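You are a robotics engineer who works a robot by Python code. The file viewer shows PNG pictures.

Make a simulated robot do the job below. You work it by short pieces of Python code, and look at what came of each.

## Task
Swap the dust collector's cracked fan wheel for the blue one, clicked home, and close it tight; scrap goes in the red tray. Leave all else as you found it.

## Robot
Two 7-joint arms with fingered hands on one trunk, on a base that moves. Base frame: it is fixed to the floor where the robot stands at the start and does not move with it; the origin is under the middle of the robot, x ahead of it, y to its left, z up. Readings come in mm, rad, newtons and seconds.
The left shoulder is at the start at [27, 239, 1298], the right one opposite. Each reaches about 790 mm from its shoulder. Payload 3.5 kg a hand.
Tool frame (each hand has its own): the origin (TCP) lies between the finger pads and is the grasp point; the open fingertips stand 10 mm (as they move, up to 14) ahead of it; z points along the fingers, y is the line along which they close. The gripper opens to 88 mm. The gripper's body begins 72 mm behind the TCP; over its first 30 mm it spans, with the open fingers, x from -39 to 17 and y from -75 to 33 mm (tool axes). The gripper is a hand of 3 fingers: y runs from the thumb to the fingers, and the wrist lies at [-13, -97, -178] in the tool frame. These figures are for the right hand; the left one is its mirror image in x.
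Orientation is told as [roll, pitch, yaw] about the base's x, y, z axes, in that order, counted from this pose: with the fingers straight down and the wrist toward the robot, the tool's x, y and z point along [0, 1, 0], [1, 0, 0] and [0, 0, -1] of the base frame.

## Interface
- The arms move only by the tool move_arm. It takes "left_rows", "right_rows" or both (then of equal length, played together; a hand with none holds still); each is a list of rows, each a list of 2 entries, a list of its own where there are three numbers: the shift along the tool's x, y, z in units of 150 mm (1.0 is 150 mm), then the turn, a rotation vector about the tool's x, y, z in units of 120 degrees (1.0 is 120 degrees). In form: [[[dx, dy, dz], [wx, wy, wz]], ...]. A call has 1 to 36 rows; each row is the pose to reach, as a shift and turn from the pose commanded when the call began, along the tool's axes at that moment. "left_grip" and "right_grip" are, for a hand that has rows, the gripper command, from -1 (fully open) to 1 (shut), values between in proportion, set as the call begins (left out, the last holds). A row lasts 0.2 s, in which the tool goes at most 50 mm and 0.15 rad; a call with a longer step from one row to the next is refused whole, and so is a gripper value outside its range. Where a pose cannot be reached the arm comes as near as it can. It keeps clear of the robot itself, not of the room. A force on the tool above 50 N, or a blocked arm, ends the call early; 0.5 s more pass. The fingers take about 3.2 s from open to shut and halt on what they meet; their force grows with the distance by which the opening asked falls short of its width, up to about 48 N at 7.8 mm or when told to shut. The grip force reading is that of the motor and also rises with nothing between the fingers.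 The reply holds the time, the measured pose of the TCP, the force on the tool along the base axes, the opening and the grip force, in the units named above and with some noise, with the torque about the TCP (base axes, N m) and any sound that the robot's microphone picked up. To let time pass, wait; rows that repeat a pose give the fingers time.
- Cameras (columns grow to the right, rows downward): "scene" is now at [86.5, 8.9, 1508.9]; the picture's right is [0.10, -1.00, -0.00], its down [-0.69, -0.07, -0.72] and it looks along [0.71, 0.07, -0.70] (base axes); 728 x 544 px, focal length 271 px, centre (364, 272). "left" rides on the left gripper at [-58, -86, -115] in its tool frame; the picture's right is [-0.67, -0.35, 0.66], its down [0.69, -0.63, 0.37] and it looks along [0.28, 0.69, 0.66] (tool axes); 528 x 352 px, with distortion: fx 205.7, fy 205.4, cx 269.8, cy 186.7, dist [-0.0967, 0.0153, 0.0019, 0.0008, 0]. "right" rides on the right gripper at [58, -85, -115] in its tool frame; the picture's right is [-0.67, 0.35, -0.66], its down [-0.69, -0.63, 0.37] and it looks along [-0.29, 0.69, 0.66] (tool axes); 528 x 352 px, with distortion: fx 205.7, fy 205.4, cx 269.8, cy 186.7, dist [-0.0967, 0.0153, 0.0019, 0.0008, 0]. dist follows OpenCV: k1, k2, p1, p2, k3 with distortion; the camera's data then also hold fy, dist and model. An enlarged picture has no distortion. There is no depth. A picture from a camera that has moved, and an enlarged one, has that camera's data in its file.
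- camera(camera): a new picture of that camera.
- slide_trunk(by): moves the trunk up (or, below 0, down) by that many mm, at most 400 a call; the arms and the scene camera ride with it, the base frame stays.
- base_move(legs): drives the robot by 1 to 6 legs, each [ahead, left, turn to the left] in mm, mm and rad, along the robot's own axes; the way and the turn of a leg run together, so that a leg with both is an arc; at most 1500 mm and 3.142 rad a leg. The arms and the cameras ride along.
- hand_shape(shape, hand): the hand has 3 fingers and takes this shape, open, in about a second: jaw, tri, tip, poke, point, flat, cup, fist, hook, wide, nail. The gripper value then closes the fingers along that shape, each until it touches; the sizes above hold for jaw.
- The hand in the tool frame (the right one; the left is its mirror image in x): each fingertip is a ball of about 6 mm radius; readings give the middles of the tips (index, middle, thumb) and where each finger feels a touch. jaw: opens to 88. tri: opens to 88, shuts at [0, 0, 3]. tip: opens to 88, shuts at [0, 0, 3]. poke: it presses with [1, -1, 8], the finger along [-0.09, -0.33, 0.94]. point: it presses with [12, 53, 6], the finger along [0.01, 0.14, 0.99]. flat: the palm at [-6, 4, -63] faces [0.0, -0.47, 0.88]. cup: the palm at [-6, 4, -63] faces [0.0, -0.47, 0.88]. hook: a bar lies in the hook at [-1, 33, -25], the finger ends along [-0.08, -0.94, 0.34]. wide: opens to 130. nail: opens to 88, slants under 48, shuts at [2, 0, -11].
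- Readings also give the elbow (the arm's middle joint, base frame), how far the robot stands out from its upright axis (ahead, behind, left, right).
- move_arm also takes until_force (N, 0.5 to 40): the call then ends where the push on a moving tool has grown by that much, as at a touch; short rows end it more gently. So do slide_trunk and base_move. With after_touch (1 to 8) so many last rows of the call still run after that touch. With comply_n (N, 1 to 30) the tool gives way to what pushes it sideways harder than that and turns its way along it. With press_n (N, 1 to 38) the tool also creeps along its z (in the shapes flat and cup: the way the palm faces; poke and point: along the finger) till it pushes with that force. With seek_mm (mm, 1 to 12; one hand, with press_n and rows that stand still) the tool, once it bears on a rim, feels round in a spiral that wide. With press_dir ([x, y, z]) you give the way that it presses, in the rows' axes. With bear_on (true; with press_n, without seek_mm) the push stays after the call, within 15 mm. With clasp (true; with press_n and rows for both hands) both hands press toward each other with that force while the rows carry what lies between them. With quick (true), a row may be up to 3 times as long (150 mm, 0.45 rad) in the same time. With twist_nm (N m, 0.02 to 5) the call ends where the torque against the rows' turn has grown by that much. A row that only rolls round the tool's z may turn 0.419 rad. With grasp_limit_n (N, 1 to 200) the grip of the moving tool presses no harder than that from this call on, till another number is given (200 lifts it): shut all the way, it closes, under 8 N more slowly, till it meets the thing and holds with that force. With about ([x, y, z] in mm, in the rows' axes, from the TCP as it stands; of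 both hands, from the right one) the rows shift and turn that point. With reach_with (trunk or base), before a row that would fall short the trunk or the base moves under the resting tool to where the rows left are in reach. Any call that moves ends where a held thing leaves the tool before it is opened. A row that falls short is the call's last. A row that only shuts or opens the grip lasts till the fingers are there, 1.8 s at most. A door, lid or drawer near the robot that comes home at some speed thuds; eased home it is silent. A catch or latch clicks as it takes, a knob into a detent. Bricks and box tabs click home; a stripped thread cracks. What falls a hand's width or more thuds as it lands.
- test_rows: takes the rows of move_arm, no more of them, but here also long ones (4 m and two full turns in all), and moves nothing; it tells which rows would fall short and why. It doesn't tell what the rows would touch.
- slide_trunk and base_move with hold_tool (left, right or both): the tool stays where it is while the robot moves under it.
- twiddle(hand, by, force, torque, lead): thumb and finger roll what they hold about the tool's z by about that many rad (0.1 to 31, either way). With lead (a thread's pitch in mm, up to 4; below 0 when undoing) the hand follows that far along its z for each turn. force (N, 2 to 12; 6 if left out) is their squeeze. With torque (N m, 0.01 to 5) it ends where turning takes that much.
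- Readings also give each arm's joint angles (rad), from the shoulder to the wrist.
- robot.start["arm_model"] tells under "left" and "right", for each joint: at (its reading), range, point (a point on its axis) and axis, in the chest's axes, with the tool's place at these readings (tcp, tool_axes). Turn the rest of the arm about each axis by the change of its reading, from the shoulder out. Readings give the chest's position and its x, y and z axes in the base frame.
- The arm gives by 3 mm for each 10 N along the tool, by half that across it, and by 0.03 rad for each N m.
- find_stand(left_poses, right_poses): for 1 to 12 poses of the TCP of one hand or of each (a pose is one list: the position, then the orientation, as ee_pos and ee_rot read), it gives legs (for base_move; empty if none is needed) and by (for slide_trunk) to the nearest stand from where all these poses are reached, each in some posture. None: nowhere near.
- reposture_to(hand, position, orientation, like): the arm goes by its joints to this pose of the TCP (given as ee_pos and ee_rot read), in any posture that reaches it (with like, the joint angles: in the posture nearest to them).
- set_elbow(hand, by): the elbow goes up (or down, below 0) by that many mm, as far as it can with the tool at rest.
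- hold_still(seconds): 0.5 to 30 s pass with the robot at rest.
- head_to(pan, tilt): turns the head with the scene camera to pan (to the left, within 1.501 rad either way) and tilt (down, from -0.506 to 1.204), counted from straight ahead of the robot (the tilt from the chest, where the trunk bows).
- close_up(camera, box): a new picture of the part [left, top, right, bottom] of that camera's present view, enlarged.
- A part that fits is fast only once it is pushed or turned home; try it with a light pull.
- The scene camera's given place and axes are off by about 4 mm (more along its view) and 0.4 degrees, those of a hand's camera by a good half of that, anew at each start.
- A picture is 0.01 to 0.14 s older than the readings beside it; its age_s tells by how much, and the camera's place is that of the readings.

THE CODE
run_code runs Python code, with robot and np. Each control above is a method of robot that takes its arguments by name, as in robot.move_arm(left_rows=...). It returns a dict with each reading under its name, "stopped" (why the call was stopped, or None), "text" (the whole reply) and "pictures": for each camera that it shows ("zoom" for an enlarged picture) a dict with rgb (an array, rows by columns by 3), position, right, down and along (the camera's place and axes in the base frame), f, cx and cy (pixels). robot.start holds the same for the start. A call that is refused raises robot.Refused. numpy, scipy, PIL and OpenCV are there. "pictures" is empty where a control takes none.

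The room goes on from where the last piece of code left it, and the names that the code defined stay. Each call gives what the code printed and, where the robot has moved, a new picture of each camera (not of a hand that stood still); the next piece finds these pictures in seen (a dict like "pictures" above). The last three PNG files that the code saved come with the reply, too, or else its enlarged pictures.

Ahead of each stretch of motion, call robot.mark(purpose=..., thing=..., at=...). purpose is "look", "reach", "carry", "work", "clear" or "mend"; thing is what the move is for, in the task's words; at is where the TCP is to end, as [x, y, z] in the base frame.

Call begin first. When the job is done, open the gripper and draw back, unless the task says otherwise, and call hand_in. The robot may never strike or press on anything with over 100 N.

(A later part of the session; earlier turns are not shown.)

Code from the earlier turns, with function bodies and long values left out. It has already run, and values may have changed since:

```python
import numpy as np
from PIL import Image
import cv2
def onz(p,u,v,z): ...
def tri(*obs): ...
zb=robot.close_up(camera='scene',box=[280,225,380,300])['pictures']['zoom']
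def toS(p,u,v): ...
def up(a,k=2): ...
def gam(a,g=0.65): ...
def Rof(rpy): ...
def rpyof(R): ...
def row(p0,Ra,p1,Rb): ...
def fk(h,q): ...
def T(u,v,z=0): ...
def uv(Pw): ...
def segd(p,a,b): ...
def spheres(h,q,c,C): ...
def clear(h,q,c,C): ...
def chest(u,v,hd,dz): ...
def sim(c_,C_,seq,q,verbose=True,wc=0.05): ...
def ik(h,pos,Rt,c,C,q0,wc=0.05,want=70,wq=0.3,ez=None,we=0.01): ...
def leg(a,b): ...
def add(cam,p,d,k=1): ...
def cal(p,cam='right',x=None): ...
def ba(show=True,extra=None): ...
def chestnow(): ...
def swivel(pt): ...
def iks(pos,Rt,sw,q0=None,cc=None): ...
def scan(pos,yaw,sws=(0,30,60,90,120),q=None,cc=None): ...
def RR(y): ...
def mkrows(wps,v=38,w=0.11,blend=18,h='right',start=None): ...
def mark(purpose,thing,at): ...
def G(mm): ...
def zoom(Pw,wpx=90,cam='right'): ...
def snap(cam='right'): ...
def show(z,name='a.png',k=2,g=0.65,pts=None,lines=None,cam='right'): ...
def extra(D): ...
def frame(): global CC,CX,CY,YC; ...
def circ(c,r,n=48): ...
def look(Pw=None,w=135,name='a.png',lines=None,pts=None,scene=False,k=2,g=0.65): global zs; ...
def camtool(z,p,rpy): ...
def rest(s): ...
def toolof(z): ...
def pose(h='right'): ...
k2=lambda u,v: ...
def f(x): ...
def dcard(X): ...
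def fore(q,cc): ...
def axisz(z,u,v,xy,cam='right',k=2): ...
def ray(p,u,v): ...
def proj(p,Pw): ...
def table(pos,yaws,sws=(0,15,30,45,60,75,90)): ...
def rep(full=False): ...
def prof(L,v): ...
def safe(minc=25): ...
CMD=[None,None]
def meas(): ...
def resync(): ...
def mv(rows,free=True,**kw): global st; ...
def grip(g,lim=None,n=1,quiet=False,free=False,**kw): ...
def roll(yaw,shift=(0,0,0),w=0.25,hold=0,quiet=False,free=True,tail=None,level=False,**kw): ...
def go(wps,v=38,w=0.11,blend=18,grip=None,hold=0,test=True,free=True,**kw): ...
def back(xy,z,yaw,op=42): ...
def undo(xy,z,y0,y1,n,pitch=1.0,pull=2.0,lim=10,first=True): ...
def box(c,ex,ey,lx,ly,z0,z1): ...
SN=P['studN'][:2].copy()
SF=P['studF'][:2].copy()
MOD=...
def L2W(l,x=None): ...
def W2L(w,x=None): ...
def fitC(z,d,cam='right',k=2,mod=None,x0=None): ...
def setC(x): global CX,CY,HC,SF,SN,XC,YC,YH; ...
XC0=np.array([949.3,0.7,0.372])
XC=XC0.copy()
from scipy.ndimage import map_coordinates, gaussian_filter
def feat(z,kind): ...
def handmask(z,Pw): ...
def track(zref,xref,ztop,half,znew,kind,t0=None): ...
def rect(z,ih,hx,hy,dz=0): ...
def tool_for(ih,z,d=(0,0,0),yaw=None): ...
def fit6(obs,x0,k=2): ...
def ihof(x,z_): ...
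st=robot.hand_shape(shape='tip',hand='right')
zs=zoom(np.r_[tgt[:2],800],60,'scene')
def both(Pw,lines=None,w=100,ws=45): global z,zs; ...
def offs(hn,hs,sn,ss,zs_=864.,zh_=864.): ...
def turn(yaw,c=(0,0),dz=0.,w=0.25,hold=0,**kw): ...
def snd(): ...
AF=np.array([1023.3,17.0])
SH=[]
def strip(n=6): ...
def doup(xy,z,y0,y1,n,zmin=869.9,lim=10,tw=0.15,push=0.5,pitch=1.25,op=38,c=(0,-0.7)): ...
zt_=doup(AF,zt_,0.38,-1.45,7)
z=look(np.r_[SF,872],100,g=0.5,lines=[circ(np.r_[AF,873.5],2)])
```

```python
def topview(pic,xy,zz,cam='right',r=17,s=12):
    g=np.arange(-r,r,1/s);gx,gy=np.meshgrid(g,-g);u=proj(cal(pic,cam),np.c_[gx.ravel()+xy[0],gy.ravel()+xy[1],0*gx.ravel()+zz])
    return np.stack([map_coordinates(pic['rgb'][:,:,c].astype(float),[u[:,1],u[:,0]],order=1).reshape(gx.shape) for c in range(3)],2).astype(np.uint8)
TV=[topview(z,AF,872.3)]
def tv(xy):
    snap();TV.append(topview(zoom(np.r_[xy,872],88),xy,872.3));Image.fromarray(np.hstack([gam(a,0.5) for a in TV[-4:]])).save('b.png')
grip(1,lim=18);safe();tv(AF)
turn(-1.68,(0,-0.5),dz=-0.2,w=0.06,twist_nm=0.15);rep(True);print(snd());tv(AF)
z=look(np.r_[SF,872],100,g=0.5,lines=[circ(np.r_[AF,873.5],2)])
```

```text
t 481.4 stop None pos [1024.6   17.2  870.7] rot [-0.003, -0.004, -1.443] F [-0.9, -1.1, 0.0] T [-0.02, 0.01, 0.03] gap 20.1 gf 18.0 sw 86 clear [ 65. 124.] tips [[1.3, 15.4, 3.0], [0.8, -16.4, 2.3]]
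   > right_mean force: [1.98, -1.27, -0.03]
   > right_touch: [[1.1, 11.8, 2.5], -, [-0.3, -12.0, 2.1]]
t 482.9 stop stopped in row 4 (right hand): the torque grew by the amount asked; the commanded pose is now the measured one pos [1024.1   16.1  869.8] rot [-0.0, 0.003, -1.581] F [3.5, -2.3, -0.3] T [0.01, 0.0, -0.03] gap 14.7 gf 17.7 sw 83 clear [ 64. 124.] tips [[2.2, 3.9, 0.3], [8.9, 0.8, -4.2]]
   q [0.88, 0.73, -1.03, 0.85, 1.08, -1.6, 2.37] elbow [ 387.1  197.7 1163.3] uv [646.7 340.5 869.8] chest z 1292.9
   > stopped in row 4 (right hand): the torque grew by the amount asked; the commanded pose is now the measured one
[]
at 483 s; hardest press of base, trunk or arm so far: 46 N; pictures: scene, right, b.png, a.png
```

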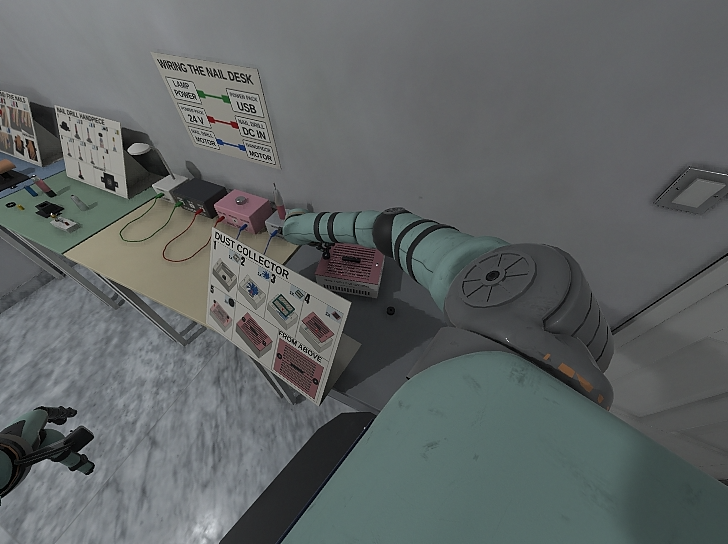

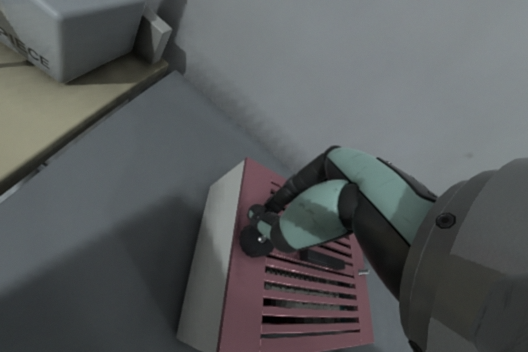

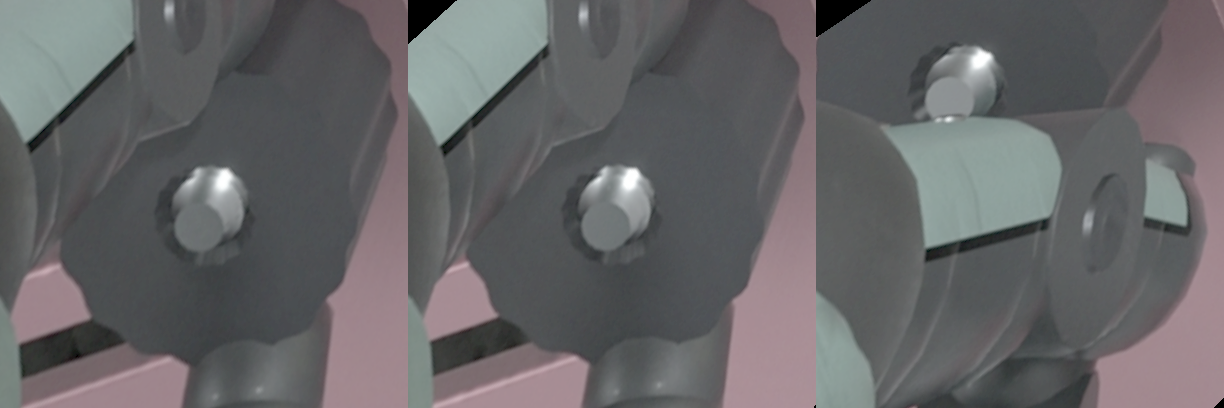

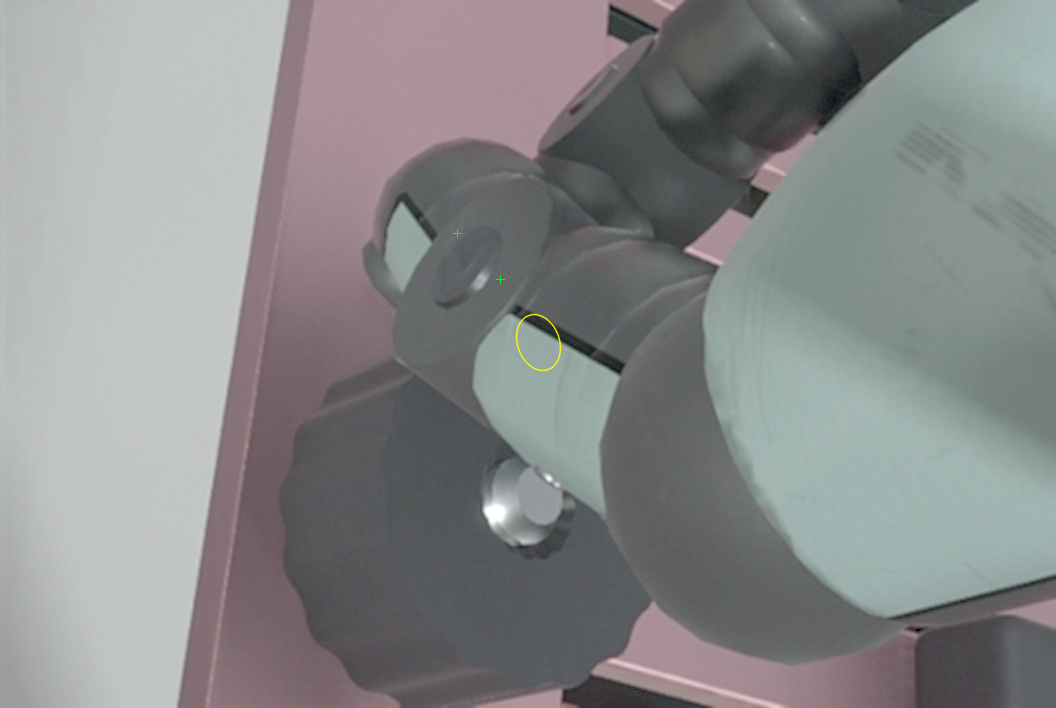

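```python
mark('mend','thumb nut',CMD[0]+[0,0,16])
go([(CMD[0]+[0.5,-1,16],None)],v=8);safe()
grip(G(38),lim=10,free=True);safe()
z=look(L2W([30,0,860]),330,g=0.55,scene=True)
zb=zoom(np.r_[AF+[0,9],872],88);show(zb,'b.png',g=0.5)
```

```text
t 483.8 stop stopped in row 3 (right hand): the held thing left the tool; the commanded pose is now the measured one pos [1024.9   16.6  879.2] rot [0.001, 0.001, -1.579] F [-0.4, -0.4, 0.6] T [0.0, 0.0, 0.0] gap 4.3 gf 0.0 sw 83 clear [ 63. 125.] tips [[1.4, 6.8, 2.1], [2.5, 0.7, 1.7]]
   > stopped in row 3 (right hand): the held thing left the tool; the commanded pose is now the measured one
t 483.8 stop stopped in row 3 (right hand): the held thing left the tool; the commanded pose is now the measured one pos [1024.9   16.6  879.2] rot [0.001, 0.001, -1.579] F [-0.4, -0.4, 0.6] T [0.0, 0.0, 0.0] gap 4.3 gf 0.0 sw 83 clear [ 63. 125.] tips [[1.4, 6.8, 2.1], [2.5, 0.7, 1.7]]
   q [0.88, 0.75, -1.02, 0.88, 1.1, -1.64, 2.38] elbow [ 384.7  204.8 1164.3] uv [647.6 340.1 879.2] chest z 1292.5
   > stopped in row 3 (right hand): the held thing left the tool; the commanded pose is now the measured one
Traceback (most recent call last):
  File "code102", line 2, in <module>
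    go([(CMD[0]+[0.5,-1,16],None)],v=8);safe()
                                        ~~~~^^
  File "code38", line 6, in safe
    if st['stopped'] or min(c)<minc or 'leant' in st['text']: rep(True);raise RuntimeError('check')
                                                                        ^^^^^^^^^^^^^^^^^^^^^^^^^^^
RuntimeError: check
at 484 s; hardest press of base, trunk or arm so far: 46 N; pictures: scene, right
```

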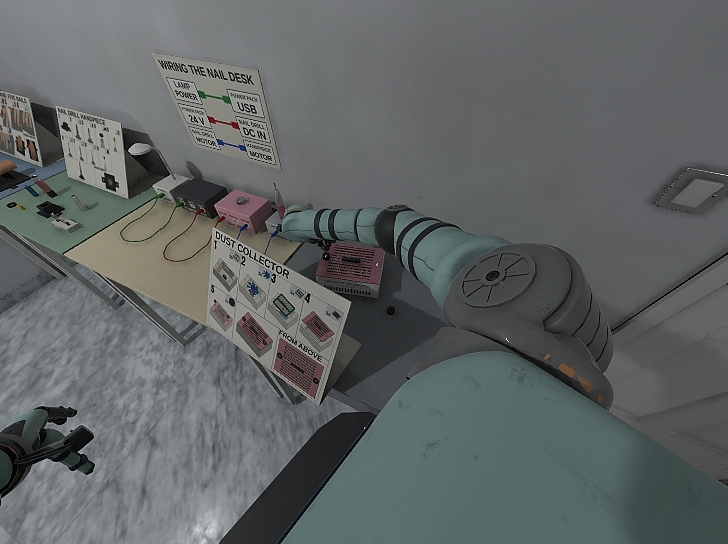

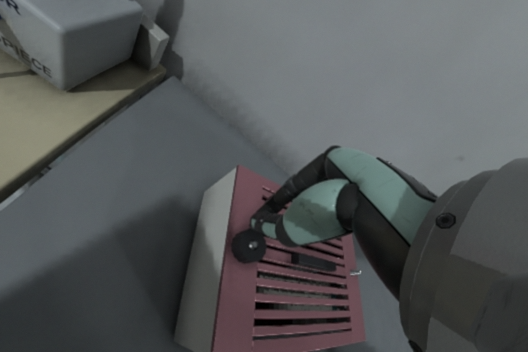

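```python
z=look(L2W([30,0,860]),330,g=0.55,scene=True)
zb=zoom(np.r_[AF+[0,9],872],88);show(zb,'b.png',g=0.5)
```

```text
at 484 s; hardest press of base, trunk or arm so far: 46 N; pictures: a.png, s.png, b.png
```

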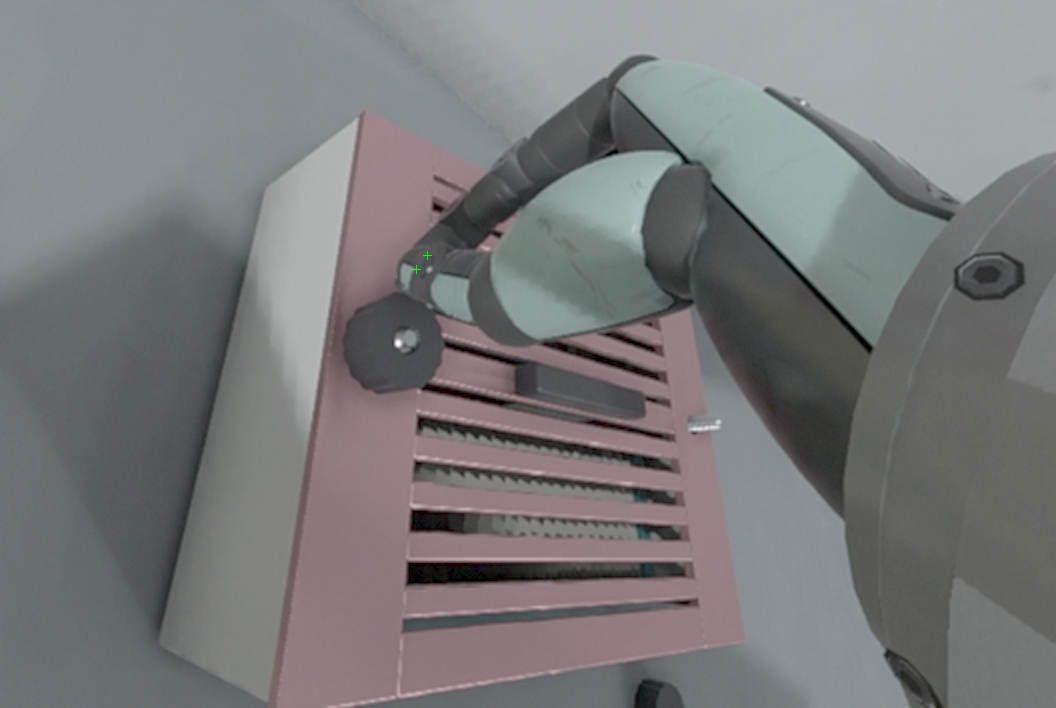

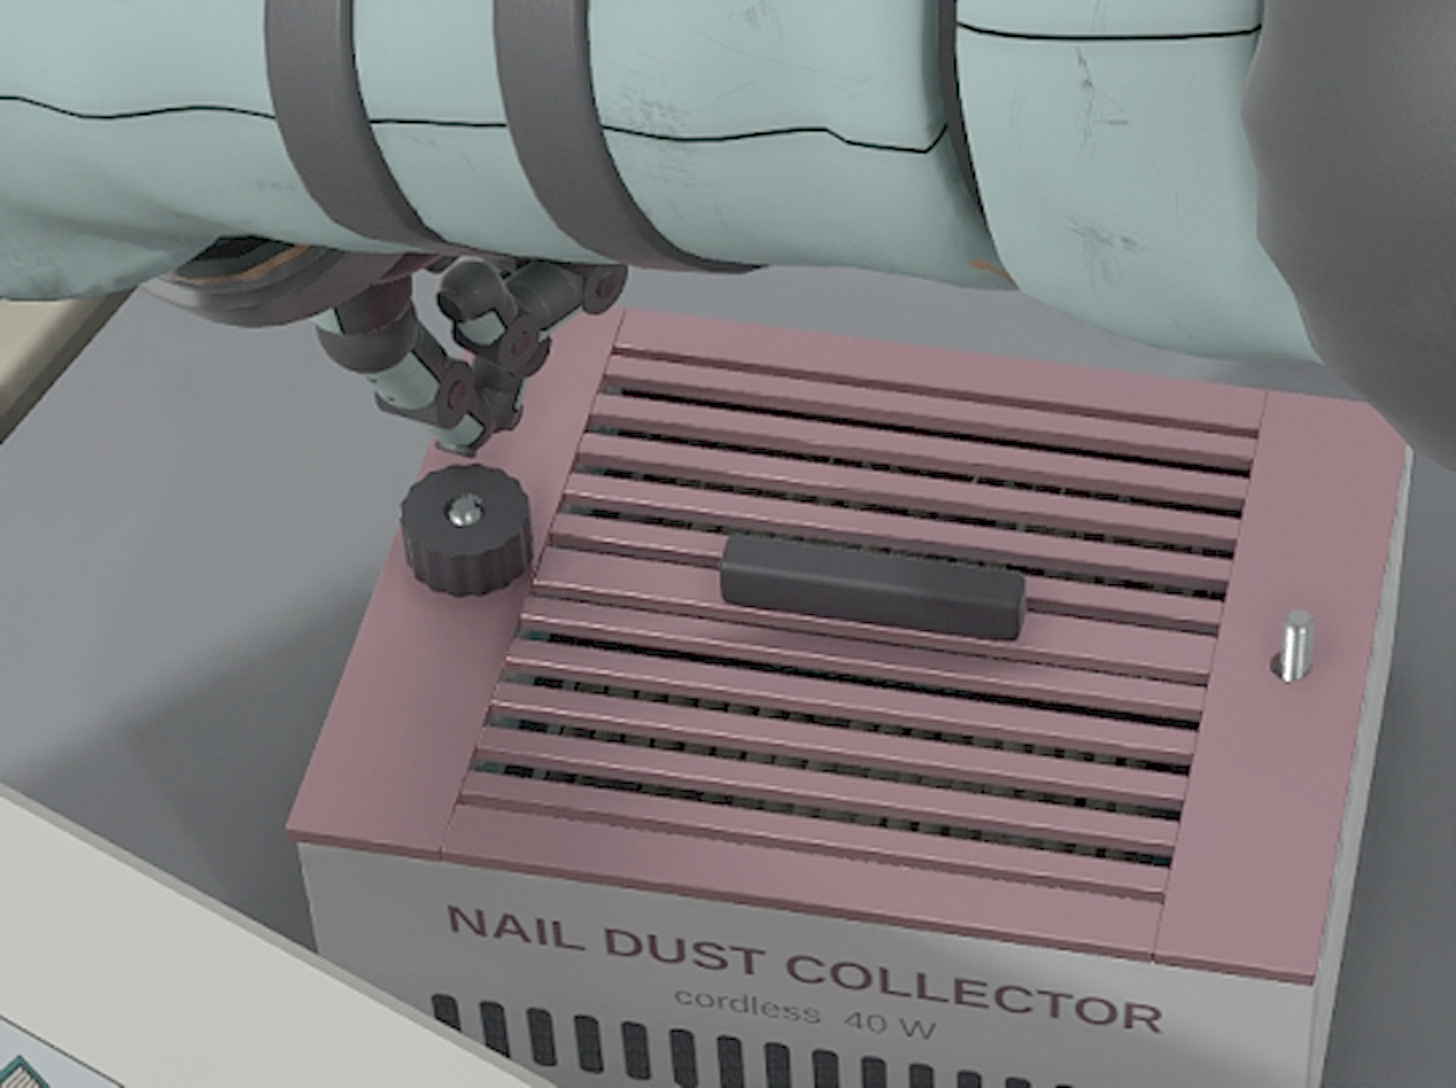

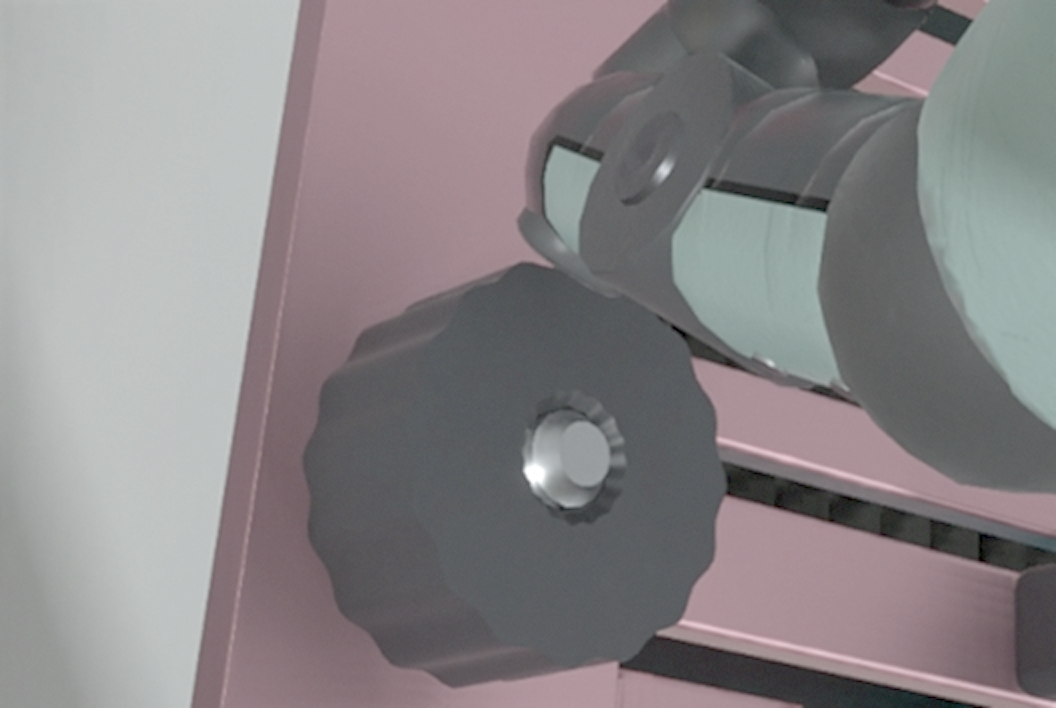

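```python
XCold=XC.copy()
MOD2=dict(MOD);MOD2['studF']=(82.5,0,873.5);MOD2['studN']=(-82.5,0,873.5)
xs=fitC(zs,{'studF':(464,503),'studN':(1300,618),'hFL':(296,842),'hNL':(1314,985)},cam='scene',mod=MOD2)
print('hand cam studs',onz(cal(zb),*k2(586,454),873.5),onz(cal(z),*k2(718,423.5),873.5),'scene',onz(cal(zs,'scene'),*k2(464,503),873.5),onz(cal(zs,'scene'),*k2(1300,618),873.5))
setC(xs);print(XC0,SF,SN)
AF2=onz(cal(zb),*k2(586,454),873.5)[:2]
TV.append(topview(zb,AF2,872.3))
def rotim(a,ang):
    M=cv2.getRotationMatrix2D((204,204),-np.degrees(ang),1);return cv2.warpAffine(a,M,(408,408))
def spokes(a,ph=0):
    a=gam(up(a,2),0.5).copy()
    for i in range(16):
        t=ph+i*np.pi/8;cv2.line(a,(int(408+240*np.cos(t)),int(408-240*np.sin(t))),(int(408+285*np.cos(t)),int(408-285*np.sin(t))),(255,255,0),1)
    return a
Image.fromarray(np.hstack([spokes(rotim(TV[1],XCold[2])),spokes(rotim(TV[-1],XC[2]))])).save('b.png')
```

```text
scene [940.3  -3.7] 0.4168 [ 0.7  4.1 -2.   1.4 -3.3 -4.9  4.5 -0.7]
hand cam studs [1017.9   30.2  873.5] [874.4 -31.4 873.5] scene [1016.5   28.9  873.5] [864.7 -37.6 873.5]
[949.3   0.7   0.4] [1015.7   29.7] [864.8 -37.1]
at 484 s; hardest press of base, trunk or arm so far: 46 N; pictures: b.png
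```

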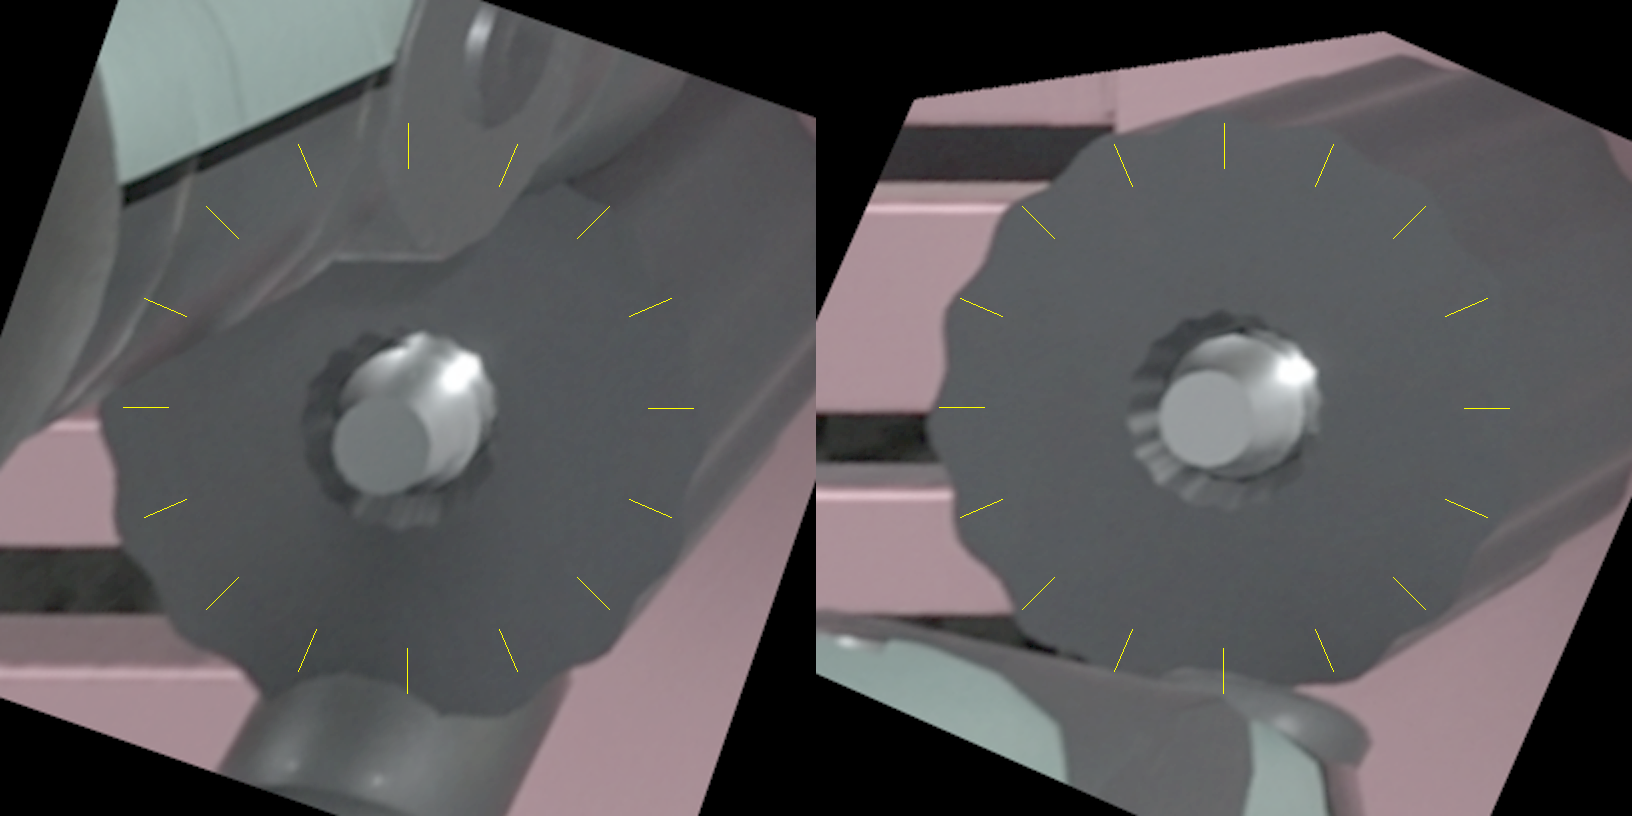

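```python
AF=np.array([1017.3,29.9])
mark('mend','thumb nut',np.r_[AF,869.5])
go([(CMD[0]+[0,0,9],None)],v=9);safe()
roll(0.38,np.r_[AF+0.6*np.array([np.cos(.38),np.sin(.38)]),887]-CMD[0],w=0.14,level=True,right_grip=G(38),grasp_limit_n=12);safe()
go([(np.r_[AF+0.6*np.array([np.cos(.38),np.sin(.38)]),869.5],0.38)],v=10,until_force=3);
both(np.r_[AF,870],lines=[circ(np.r_[AF,873.5],2)],w=110)
```

```text
t 485.1 stop None pos [1025.1   16.7  889.1] rot [0.0, 0.0, -1.579] F [-0.5, 0.1, -0.7] T [0.01, 0.0, 0.02] gap 0.0 gf 2.9 sw 83 clear [ 65. 124.] tips [[0.8, 5.9, 3.9], [0.2, -3.0, 2.1]]
t 488.7 stop None pos [1017.5   31.5  886.1] rot [0.007, -0.003, 0.382] F [-0.2, 0.1, 1.0] T [-0.01, 0.0, 0.01] gap 38.7 gf 0.1 sw 93 clear [157. 123.] tips [[-0.1, 25.3, 4.3], [-0.3, -26.4, 2.4]]
t 489.9 stop None pos [1018.6   29.6  868.9] rot [-0.002, 0.007, 0.38] F [0.4, -0.9, -0.3] T [-0.02, 0.0, -0.01] gap 38.7 gf 0.2 sw 92 clear [154. 125.] tips [[-0.1, 25.3, 4.3], [-0.3, -26.4, 2.4]]
tool [1018.6   29.6  868.9] [-0.002, 0.007, 0.38] CMD [1018.1   30.   869.3]
at 490 s; hardest press of base, trunk or arm so far: 46 N; pictures: scene, right, a.png, s.png
```

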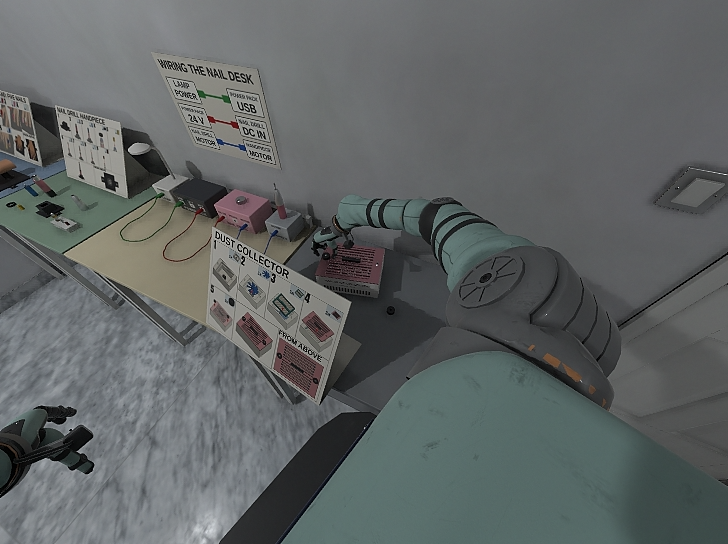

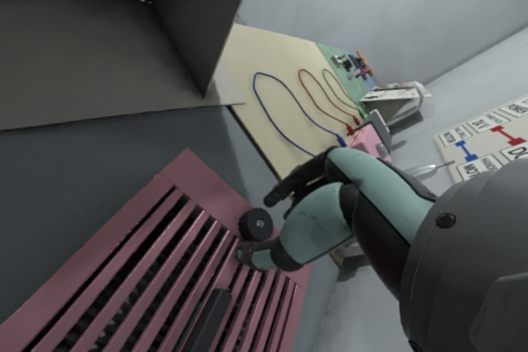

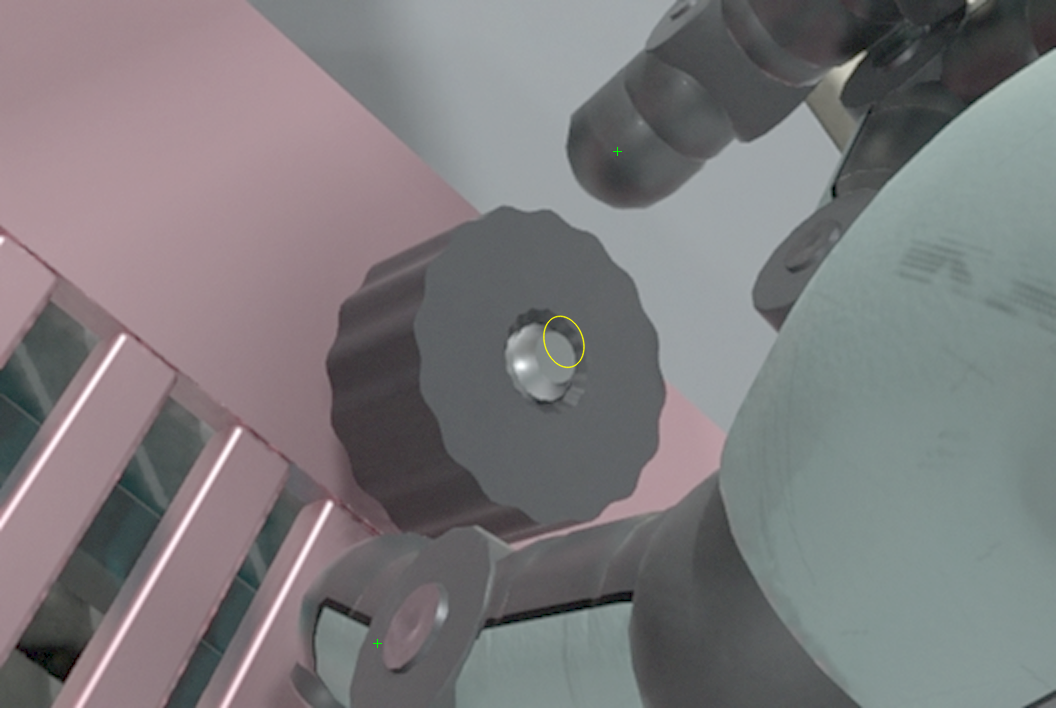

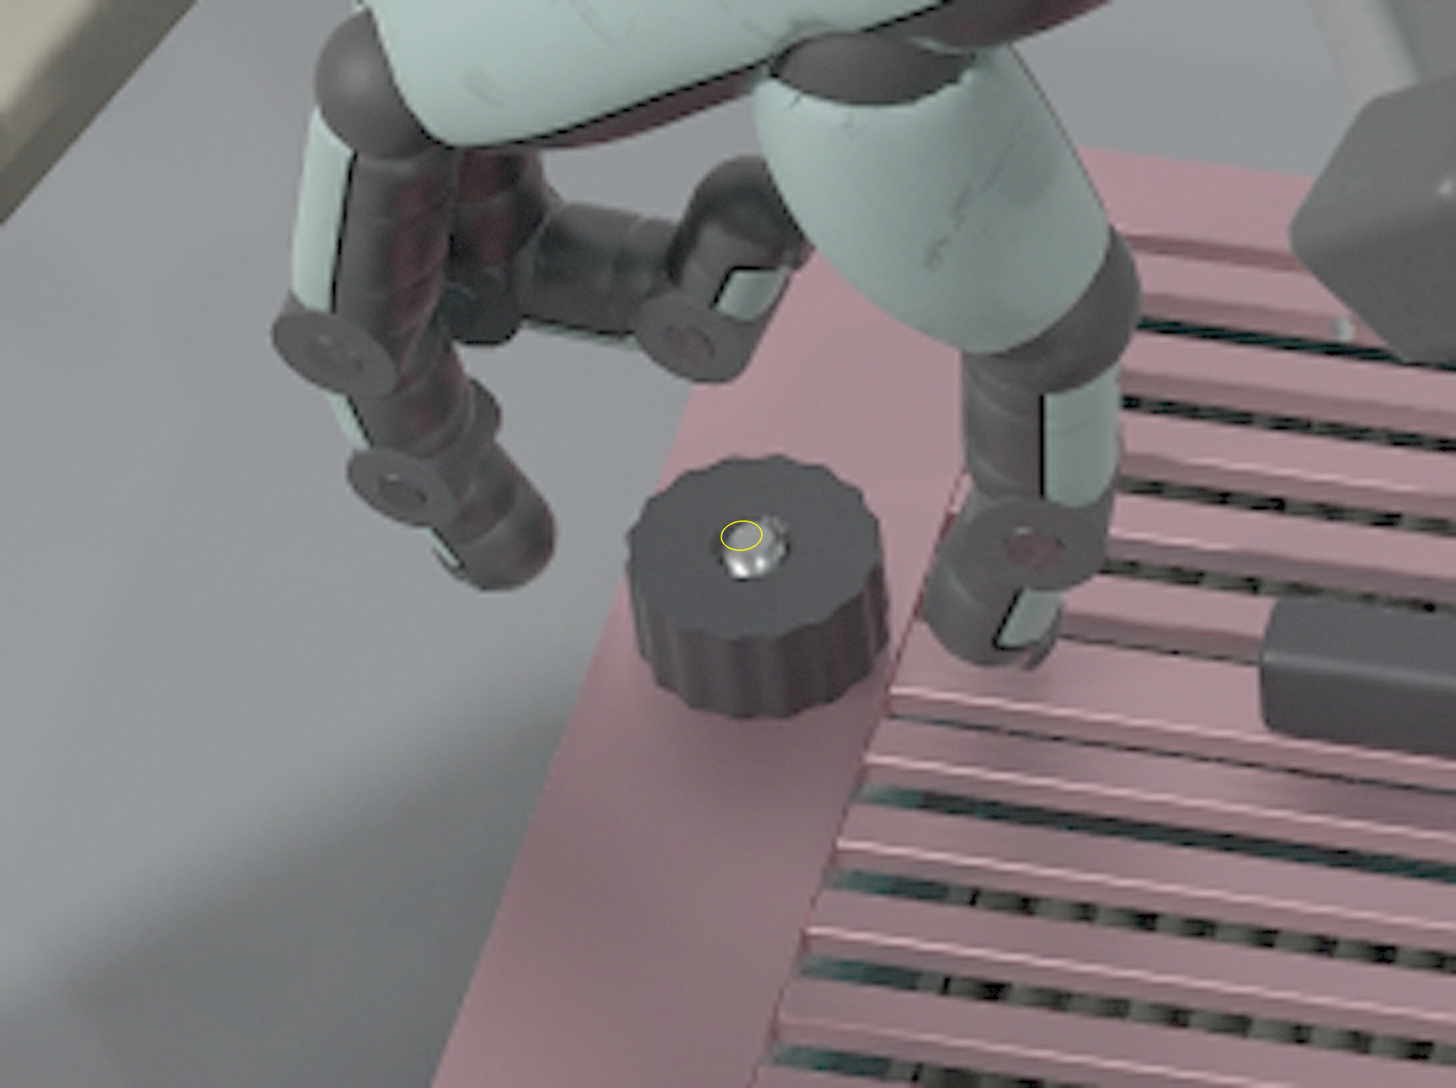

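```python
p_,R_=toolof(z);A_=onz(cal(z),*k2(555,356),873.4);ct=R_.T@(A_-p_);print(A_,ct)
TV=[topview(z,A_[:2],872.2)]
sh=np.array([ct[0],ct[1]+0.8,0.]);print('shift',sh)
mark('work','thumb nut',np.r_[AF,869.3])
mv([[list(map(float,sh/150)),[0,0,0]]]*2,free=False,right_grip=1,grasp_limit_n=12)
if st['right_gripper_force']<8: grip(1,quiet=True)
rep();safe()
def tv(xy):
    snap();TV.append(topview(zoom(np.r_[xy,872],88),xy,872.2));Image.fromarray(np.hstack([spokes(rotim(a,XC[2])) for a in TV[-2:]])).save('b.png')
tv(A_[:2])
turn(0.38-0.5,(0,-0.8),dz=-0.1,w=0.04,twist_nm=0.11);rep(True);print(snd());tv(A_[:2])
both(np.r_[AF,870],w=110)
```

```text
[1015.9   29.4  873.4] [ 0.8 -2.7 -4.5]
shift [ 0.8 -1.9  0. ]
t 491.5 stop None pos [1017.2   31.4  870.7] rot [-0.002, 0.006, 0.382] F [0.3, 1.5, -1.1] T [0.01, -0.05, 0.03] gap 19.4 gf 11.9 sw 92 clear [155. 124.] tips [[-0.4, 14.5, 2.8], [0.1, -16.9, 1.4]]
   > right_mean force: [0.67, 0.39, 0.03]
   > right_touch: [[0.0, 11.3, 2.9], -, [-0.2, -12.9, 2.6]]
t 495.4 stop stopped in row 11 (right hand): the torque grew by the amount asked; the commanded pose is now the measured one pos [1016.1   32.1  869.2] rot [0.001, -0.004, 0.042] F [1.6, 2.7, -0.4] T [0.03, 0.01, 0.08] gap 18.5 gf 12.3 sw 109 clear [129. 158.] tips [[1.8, 14.3, 3.9], [1.6, -15.7, 2.1]]
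   q [0.82, 1.1, -1.32, 1.12, 1.67, -0.38, 0.08] elbow [ 307.2  262.3 1207.5] uv [641.5 323.3 869.2] chest z 1292.5
   > right_touch: [[-0.6, 11.7, 4.1], -, [-0.8, -13.0, 2.5]]
   > stopped in row 11 (right hand): the torque grew by the amount asked; the commanded pose is now the measured one
[]
tool [1016.1   32.1  869.2] [0.001, -0.004, 0.042] CMD [1016.5   31.6  869.3]
at 495 s; hardest press of base, trunk or arm so far: 46 N; pictures: scene, right, b.png, a.png, s.png
```

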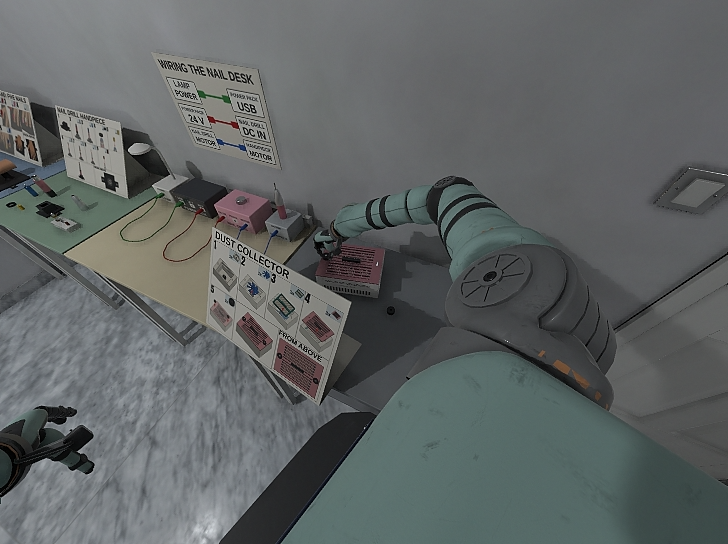

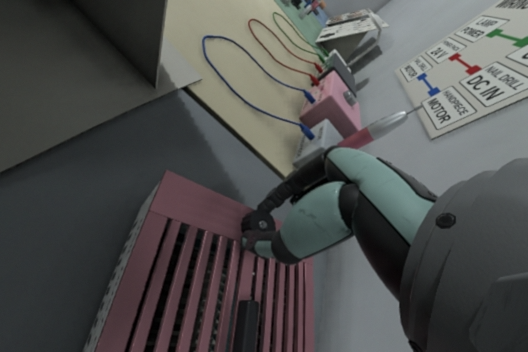

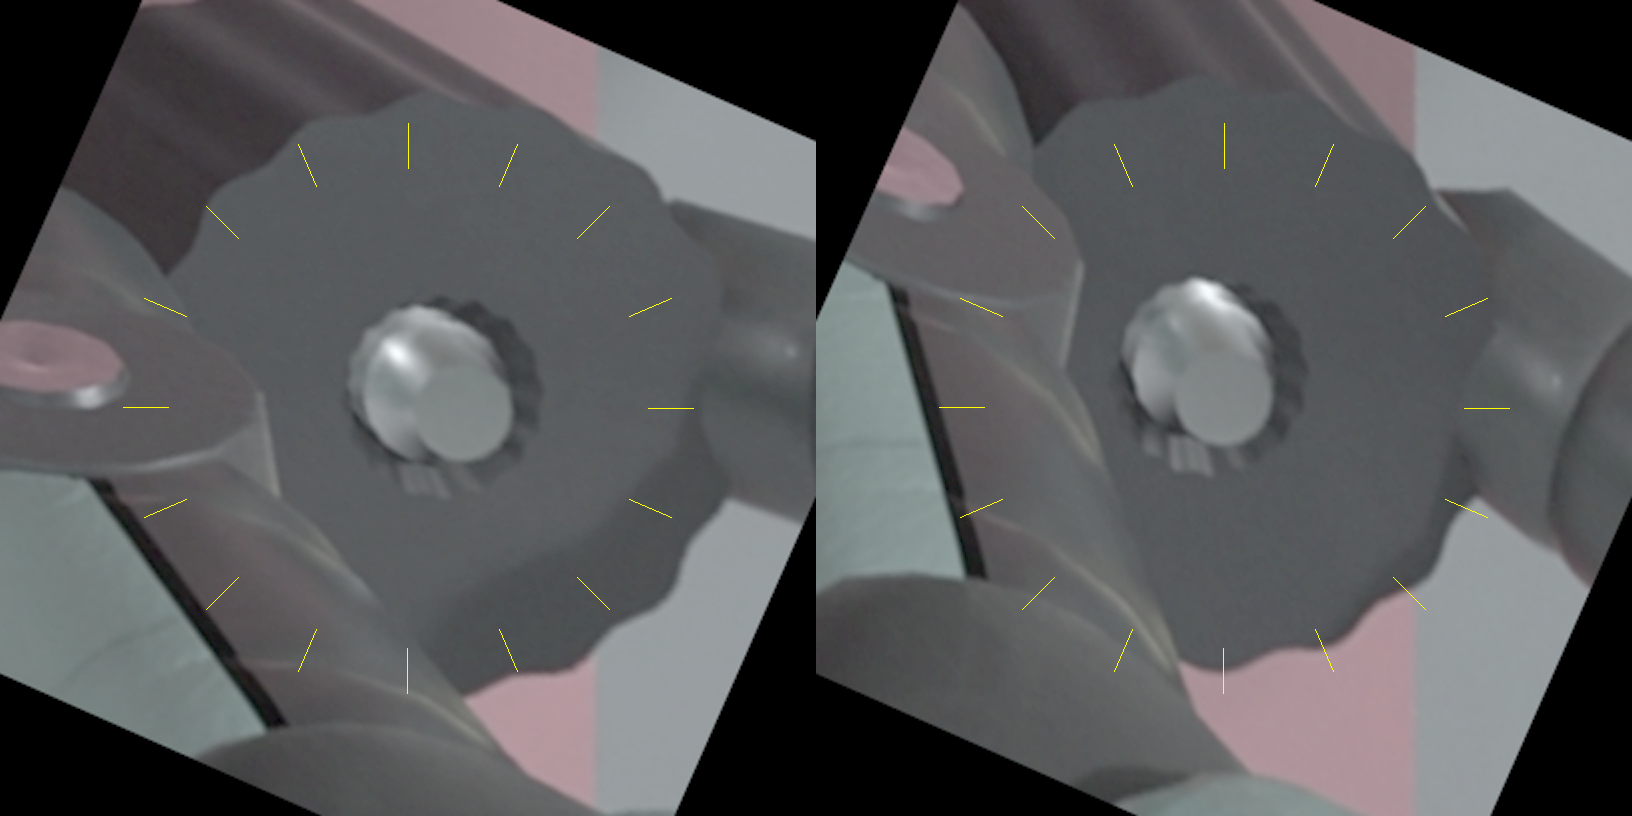

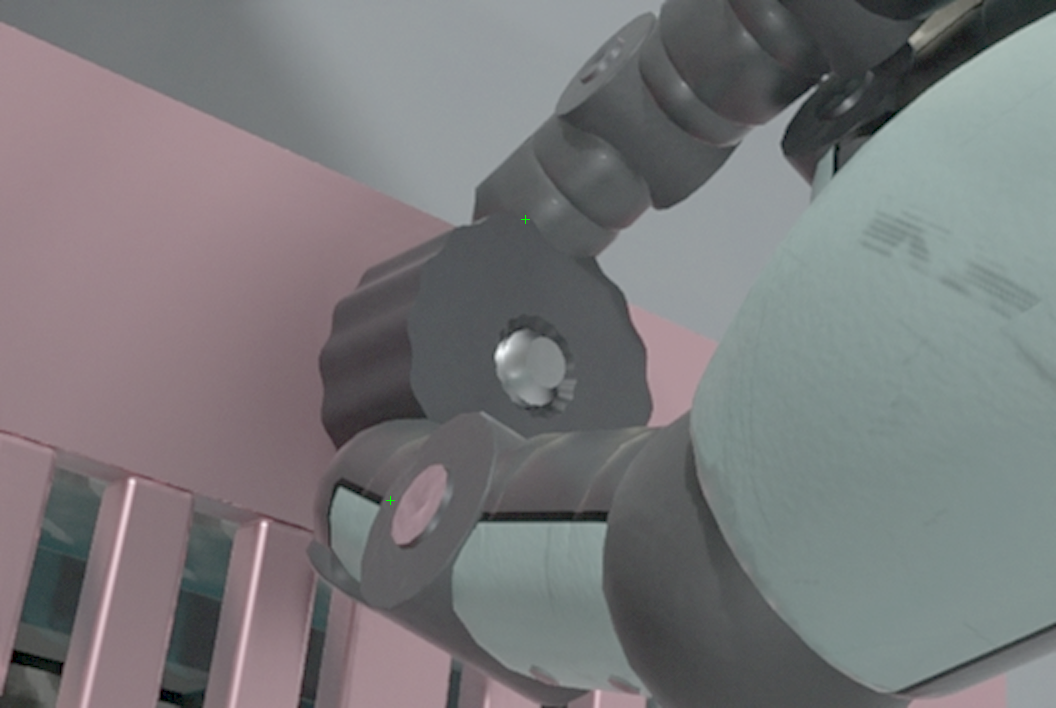

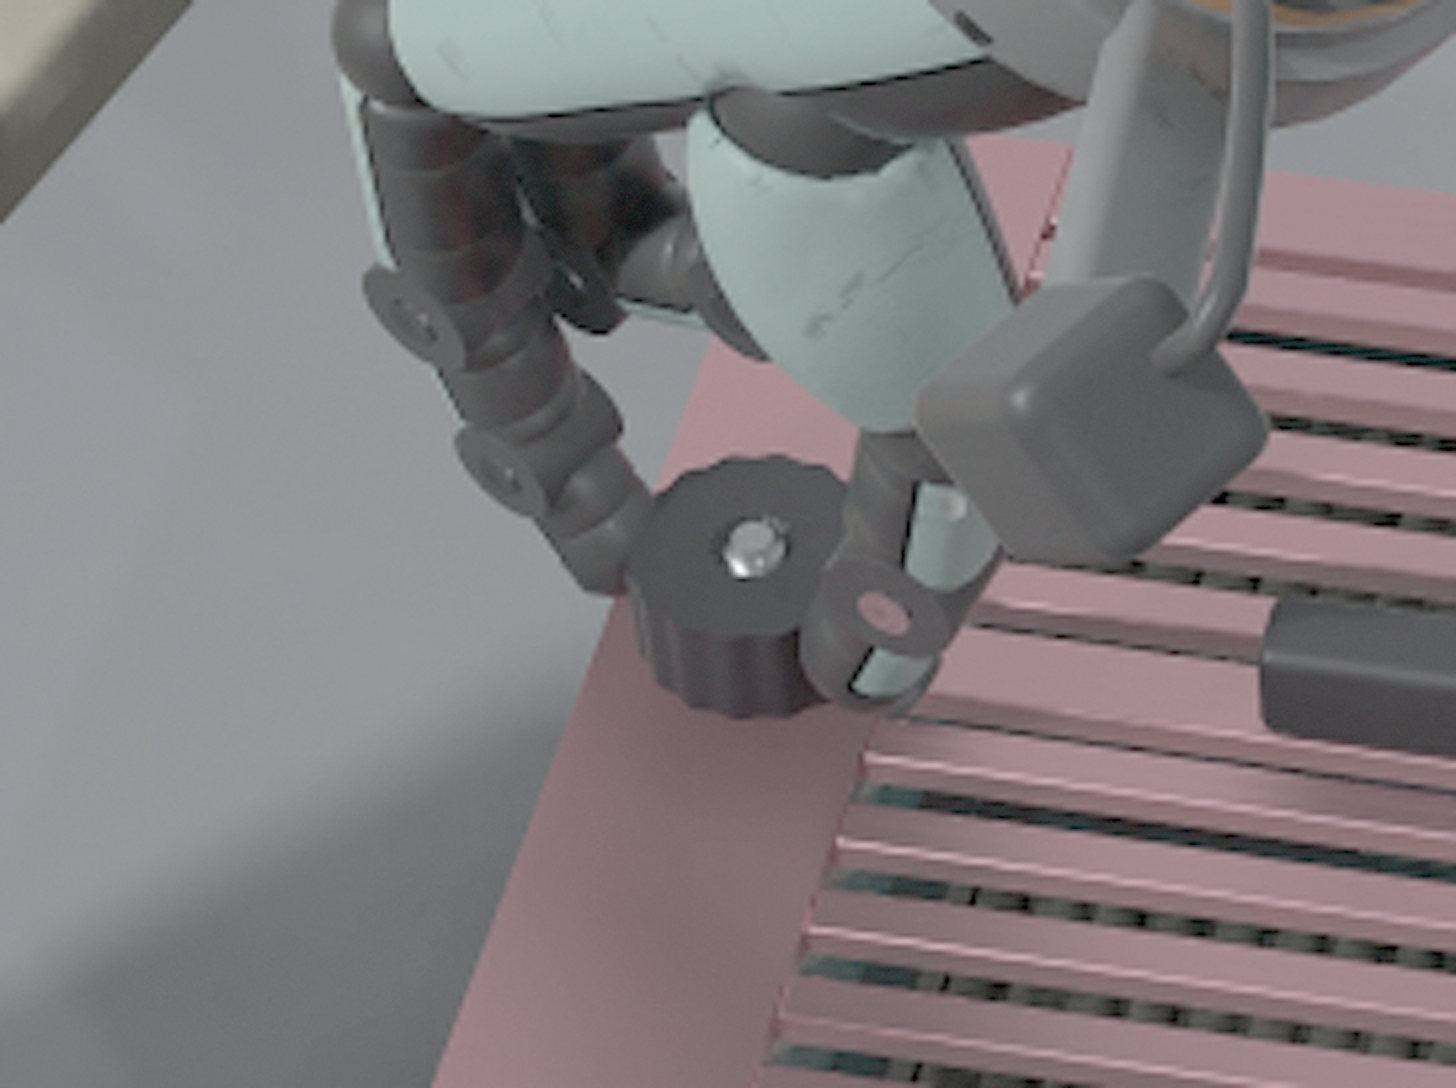

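```python
zs_before=zs
p,R=CMD;s=np.array([0.9,0.5,0.3])
rows=[[list(map(float,s*min(1,(i+1)/2)/150)),[0,0,float(a/np.radians(120))]] for i,a in enumerate([0.0,0.02,0.06,0.10,0.14,0.18,0.2])]
mv(rows,free=False,grasp_limit_n=14,twist_nm=0.25);rep(True);print(snd());tv(A_[:2])
both(np.r_[AF,870],w=110)
```

```text
t 497.0 stop None pos [1018.8   34.1  869.6] rot [0.007, -0.004, -0.153] F [4.7, 6.2, -0.3] T [0.02, -0.01, 0.07] gap 18.2 gf 14.4 sw 109 clear [115. 169.] tips [[-0.6, 12.7, 3.4], [4.2, -13.4, 1.4]]
   q [0.83, 1.11, -1.34, 1.2, 1.18, -0.43, 0.75] elbow [ 310.3  264.1 1211.7] uv [644.5 321.8 869.6] chest z 1290.9
   > right_touch: [[-2.5, 10.1, 2.8], -, [1.6, -10.0, 1.7]]
[]
tool [1018.8   34.1  869.6] [0.007, -0.004, -0.153] CMD [1017.    32.6  869. ]
at 497 s; hardest press of base, trunk or arm so far: 46 N; pictures: scene, right, b.png, a.png, s.png
```

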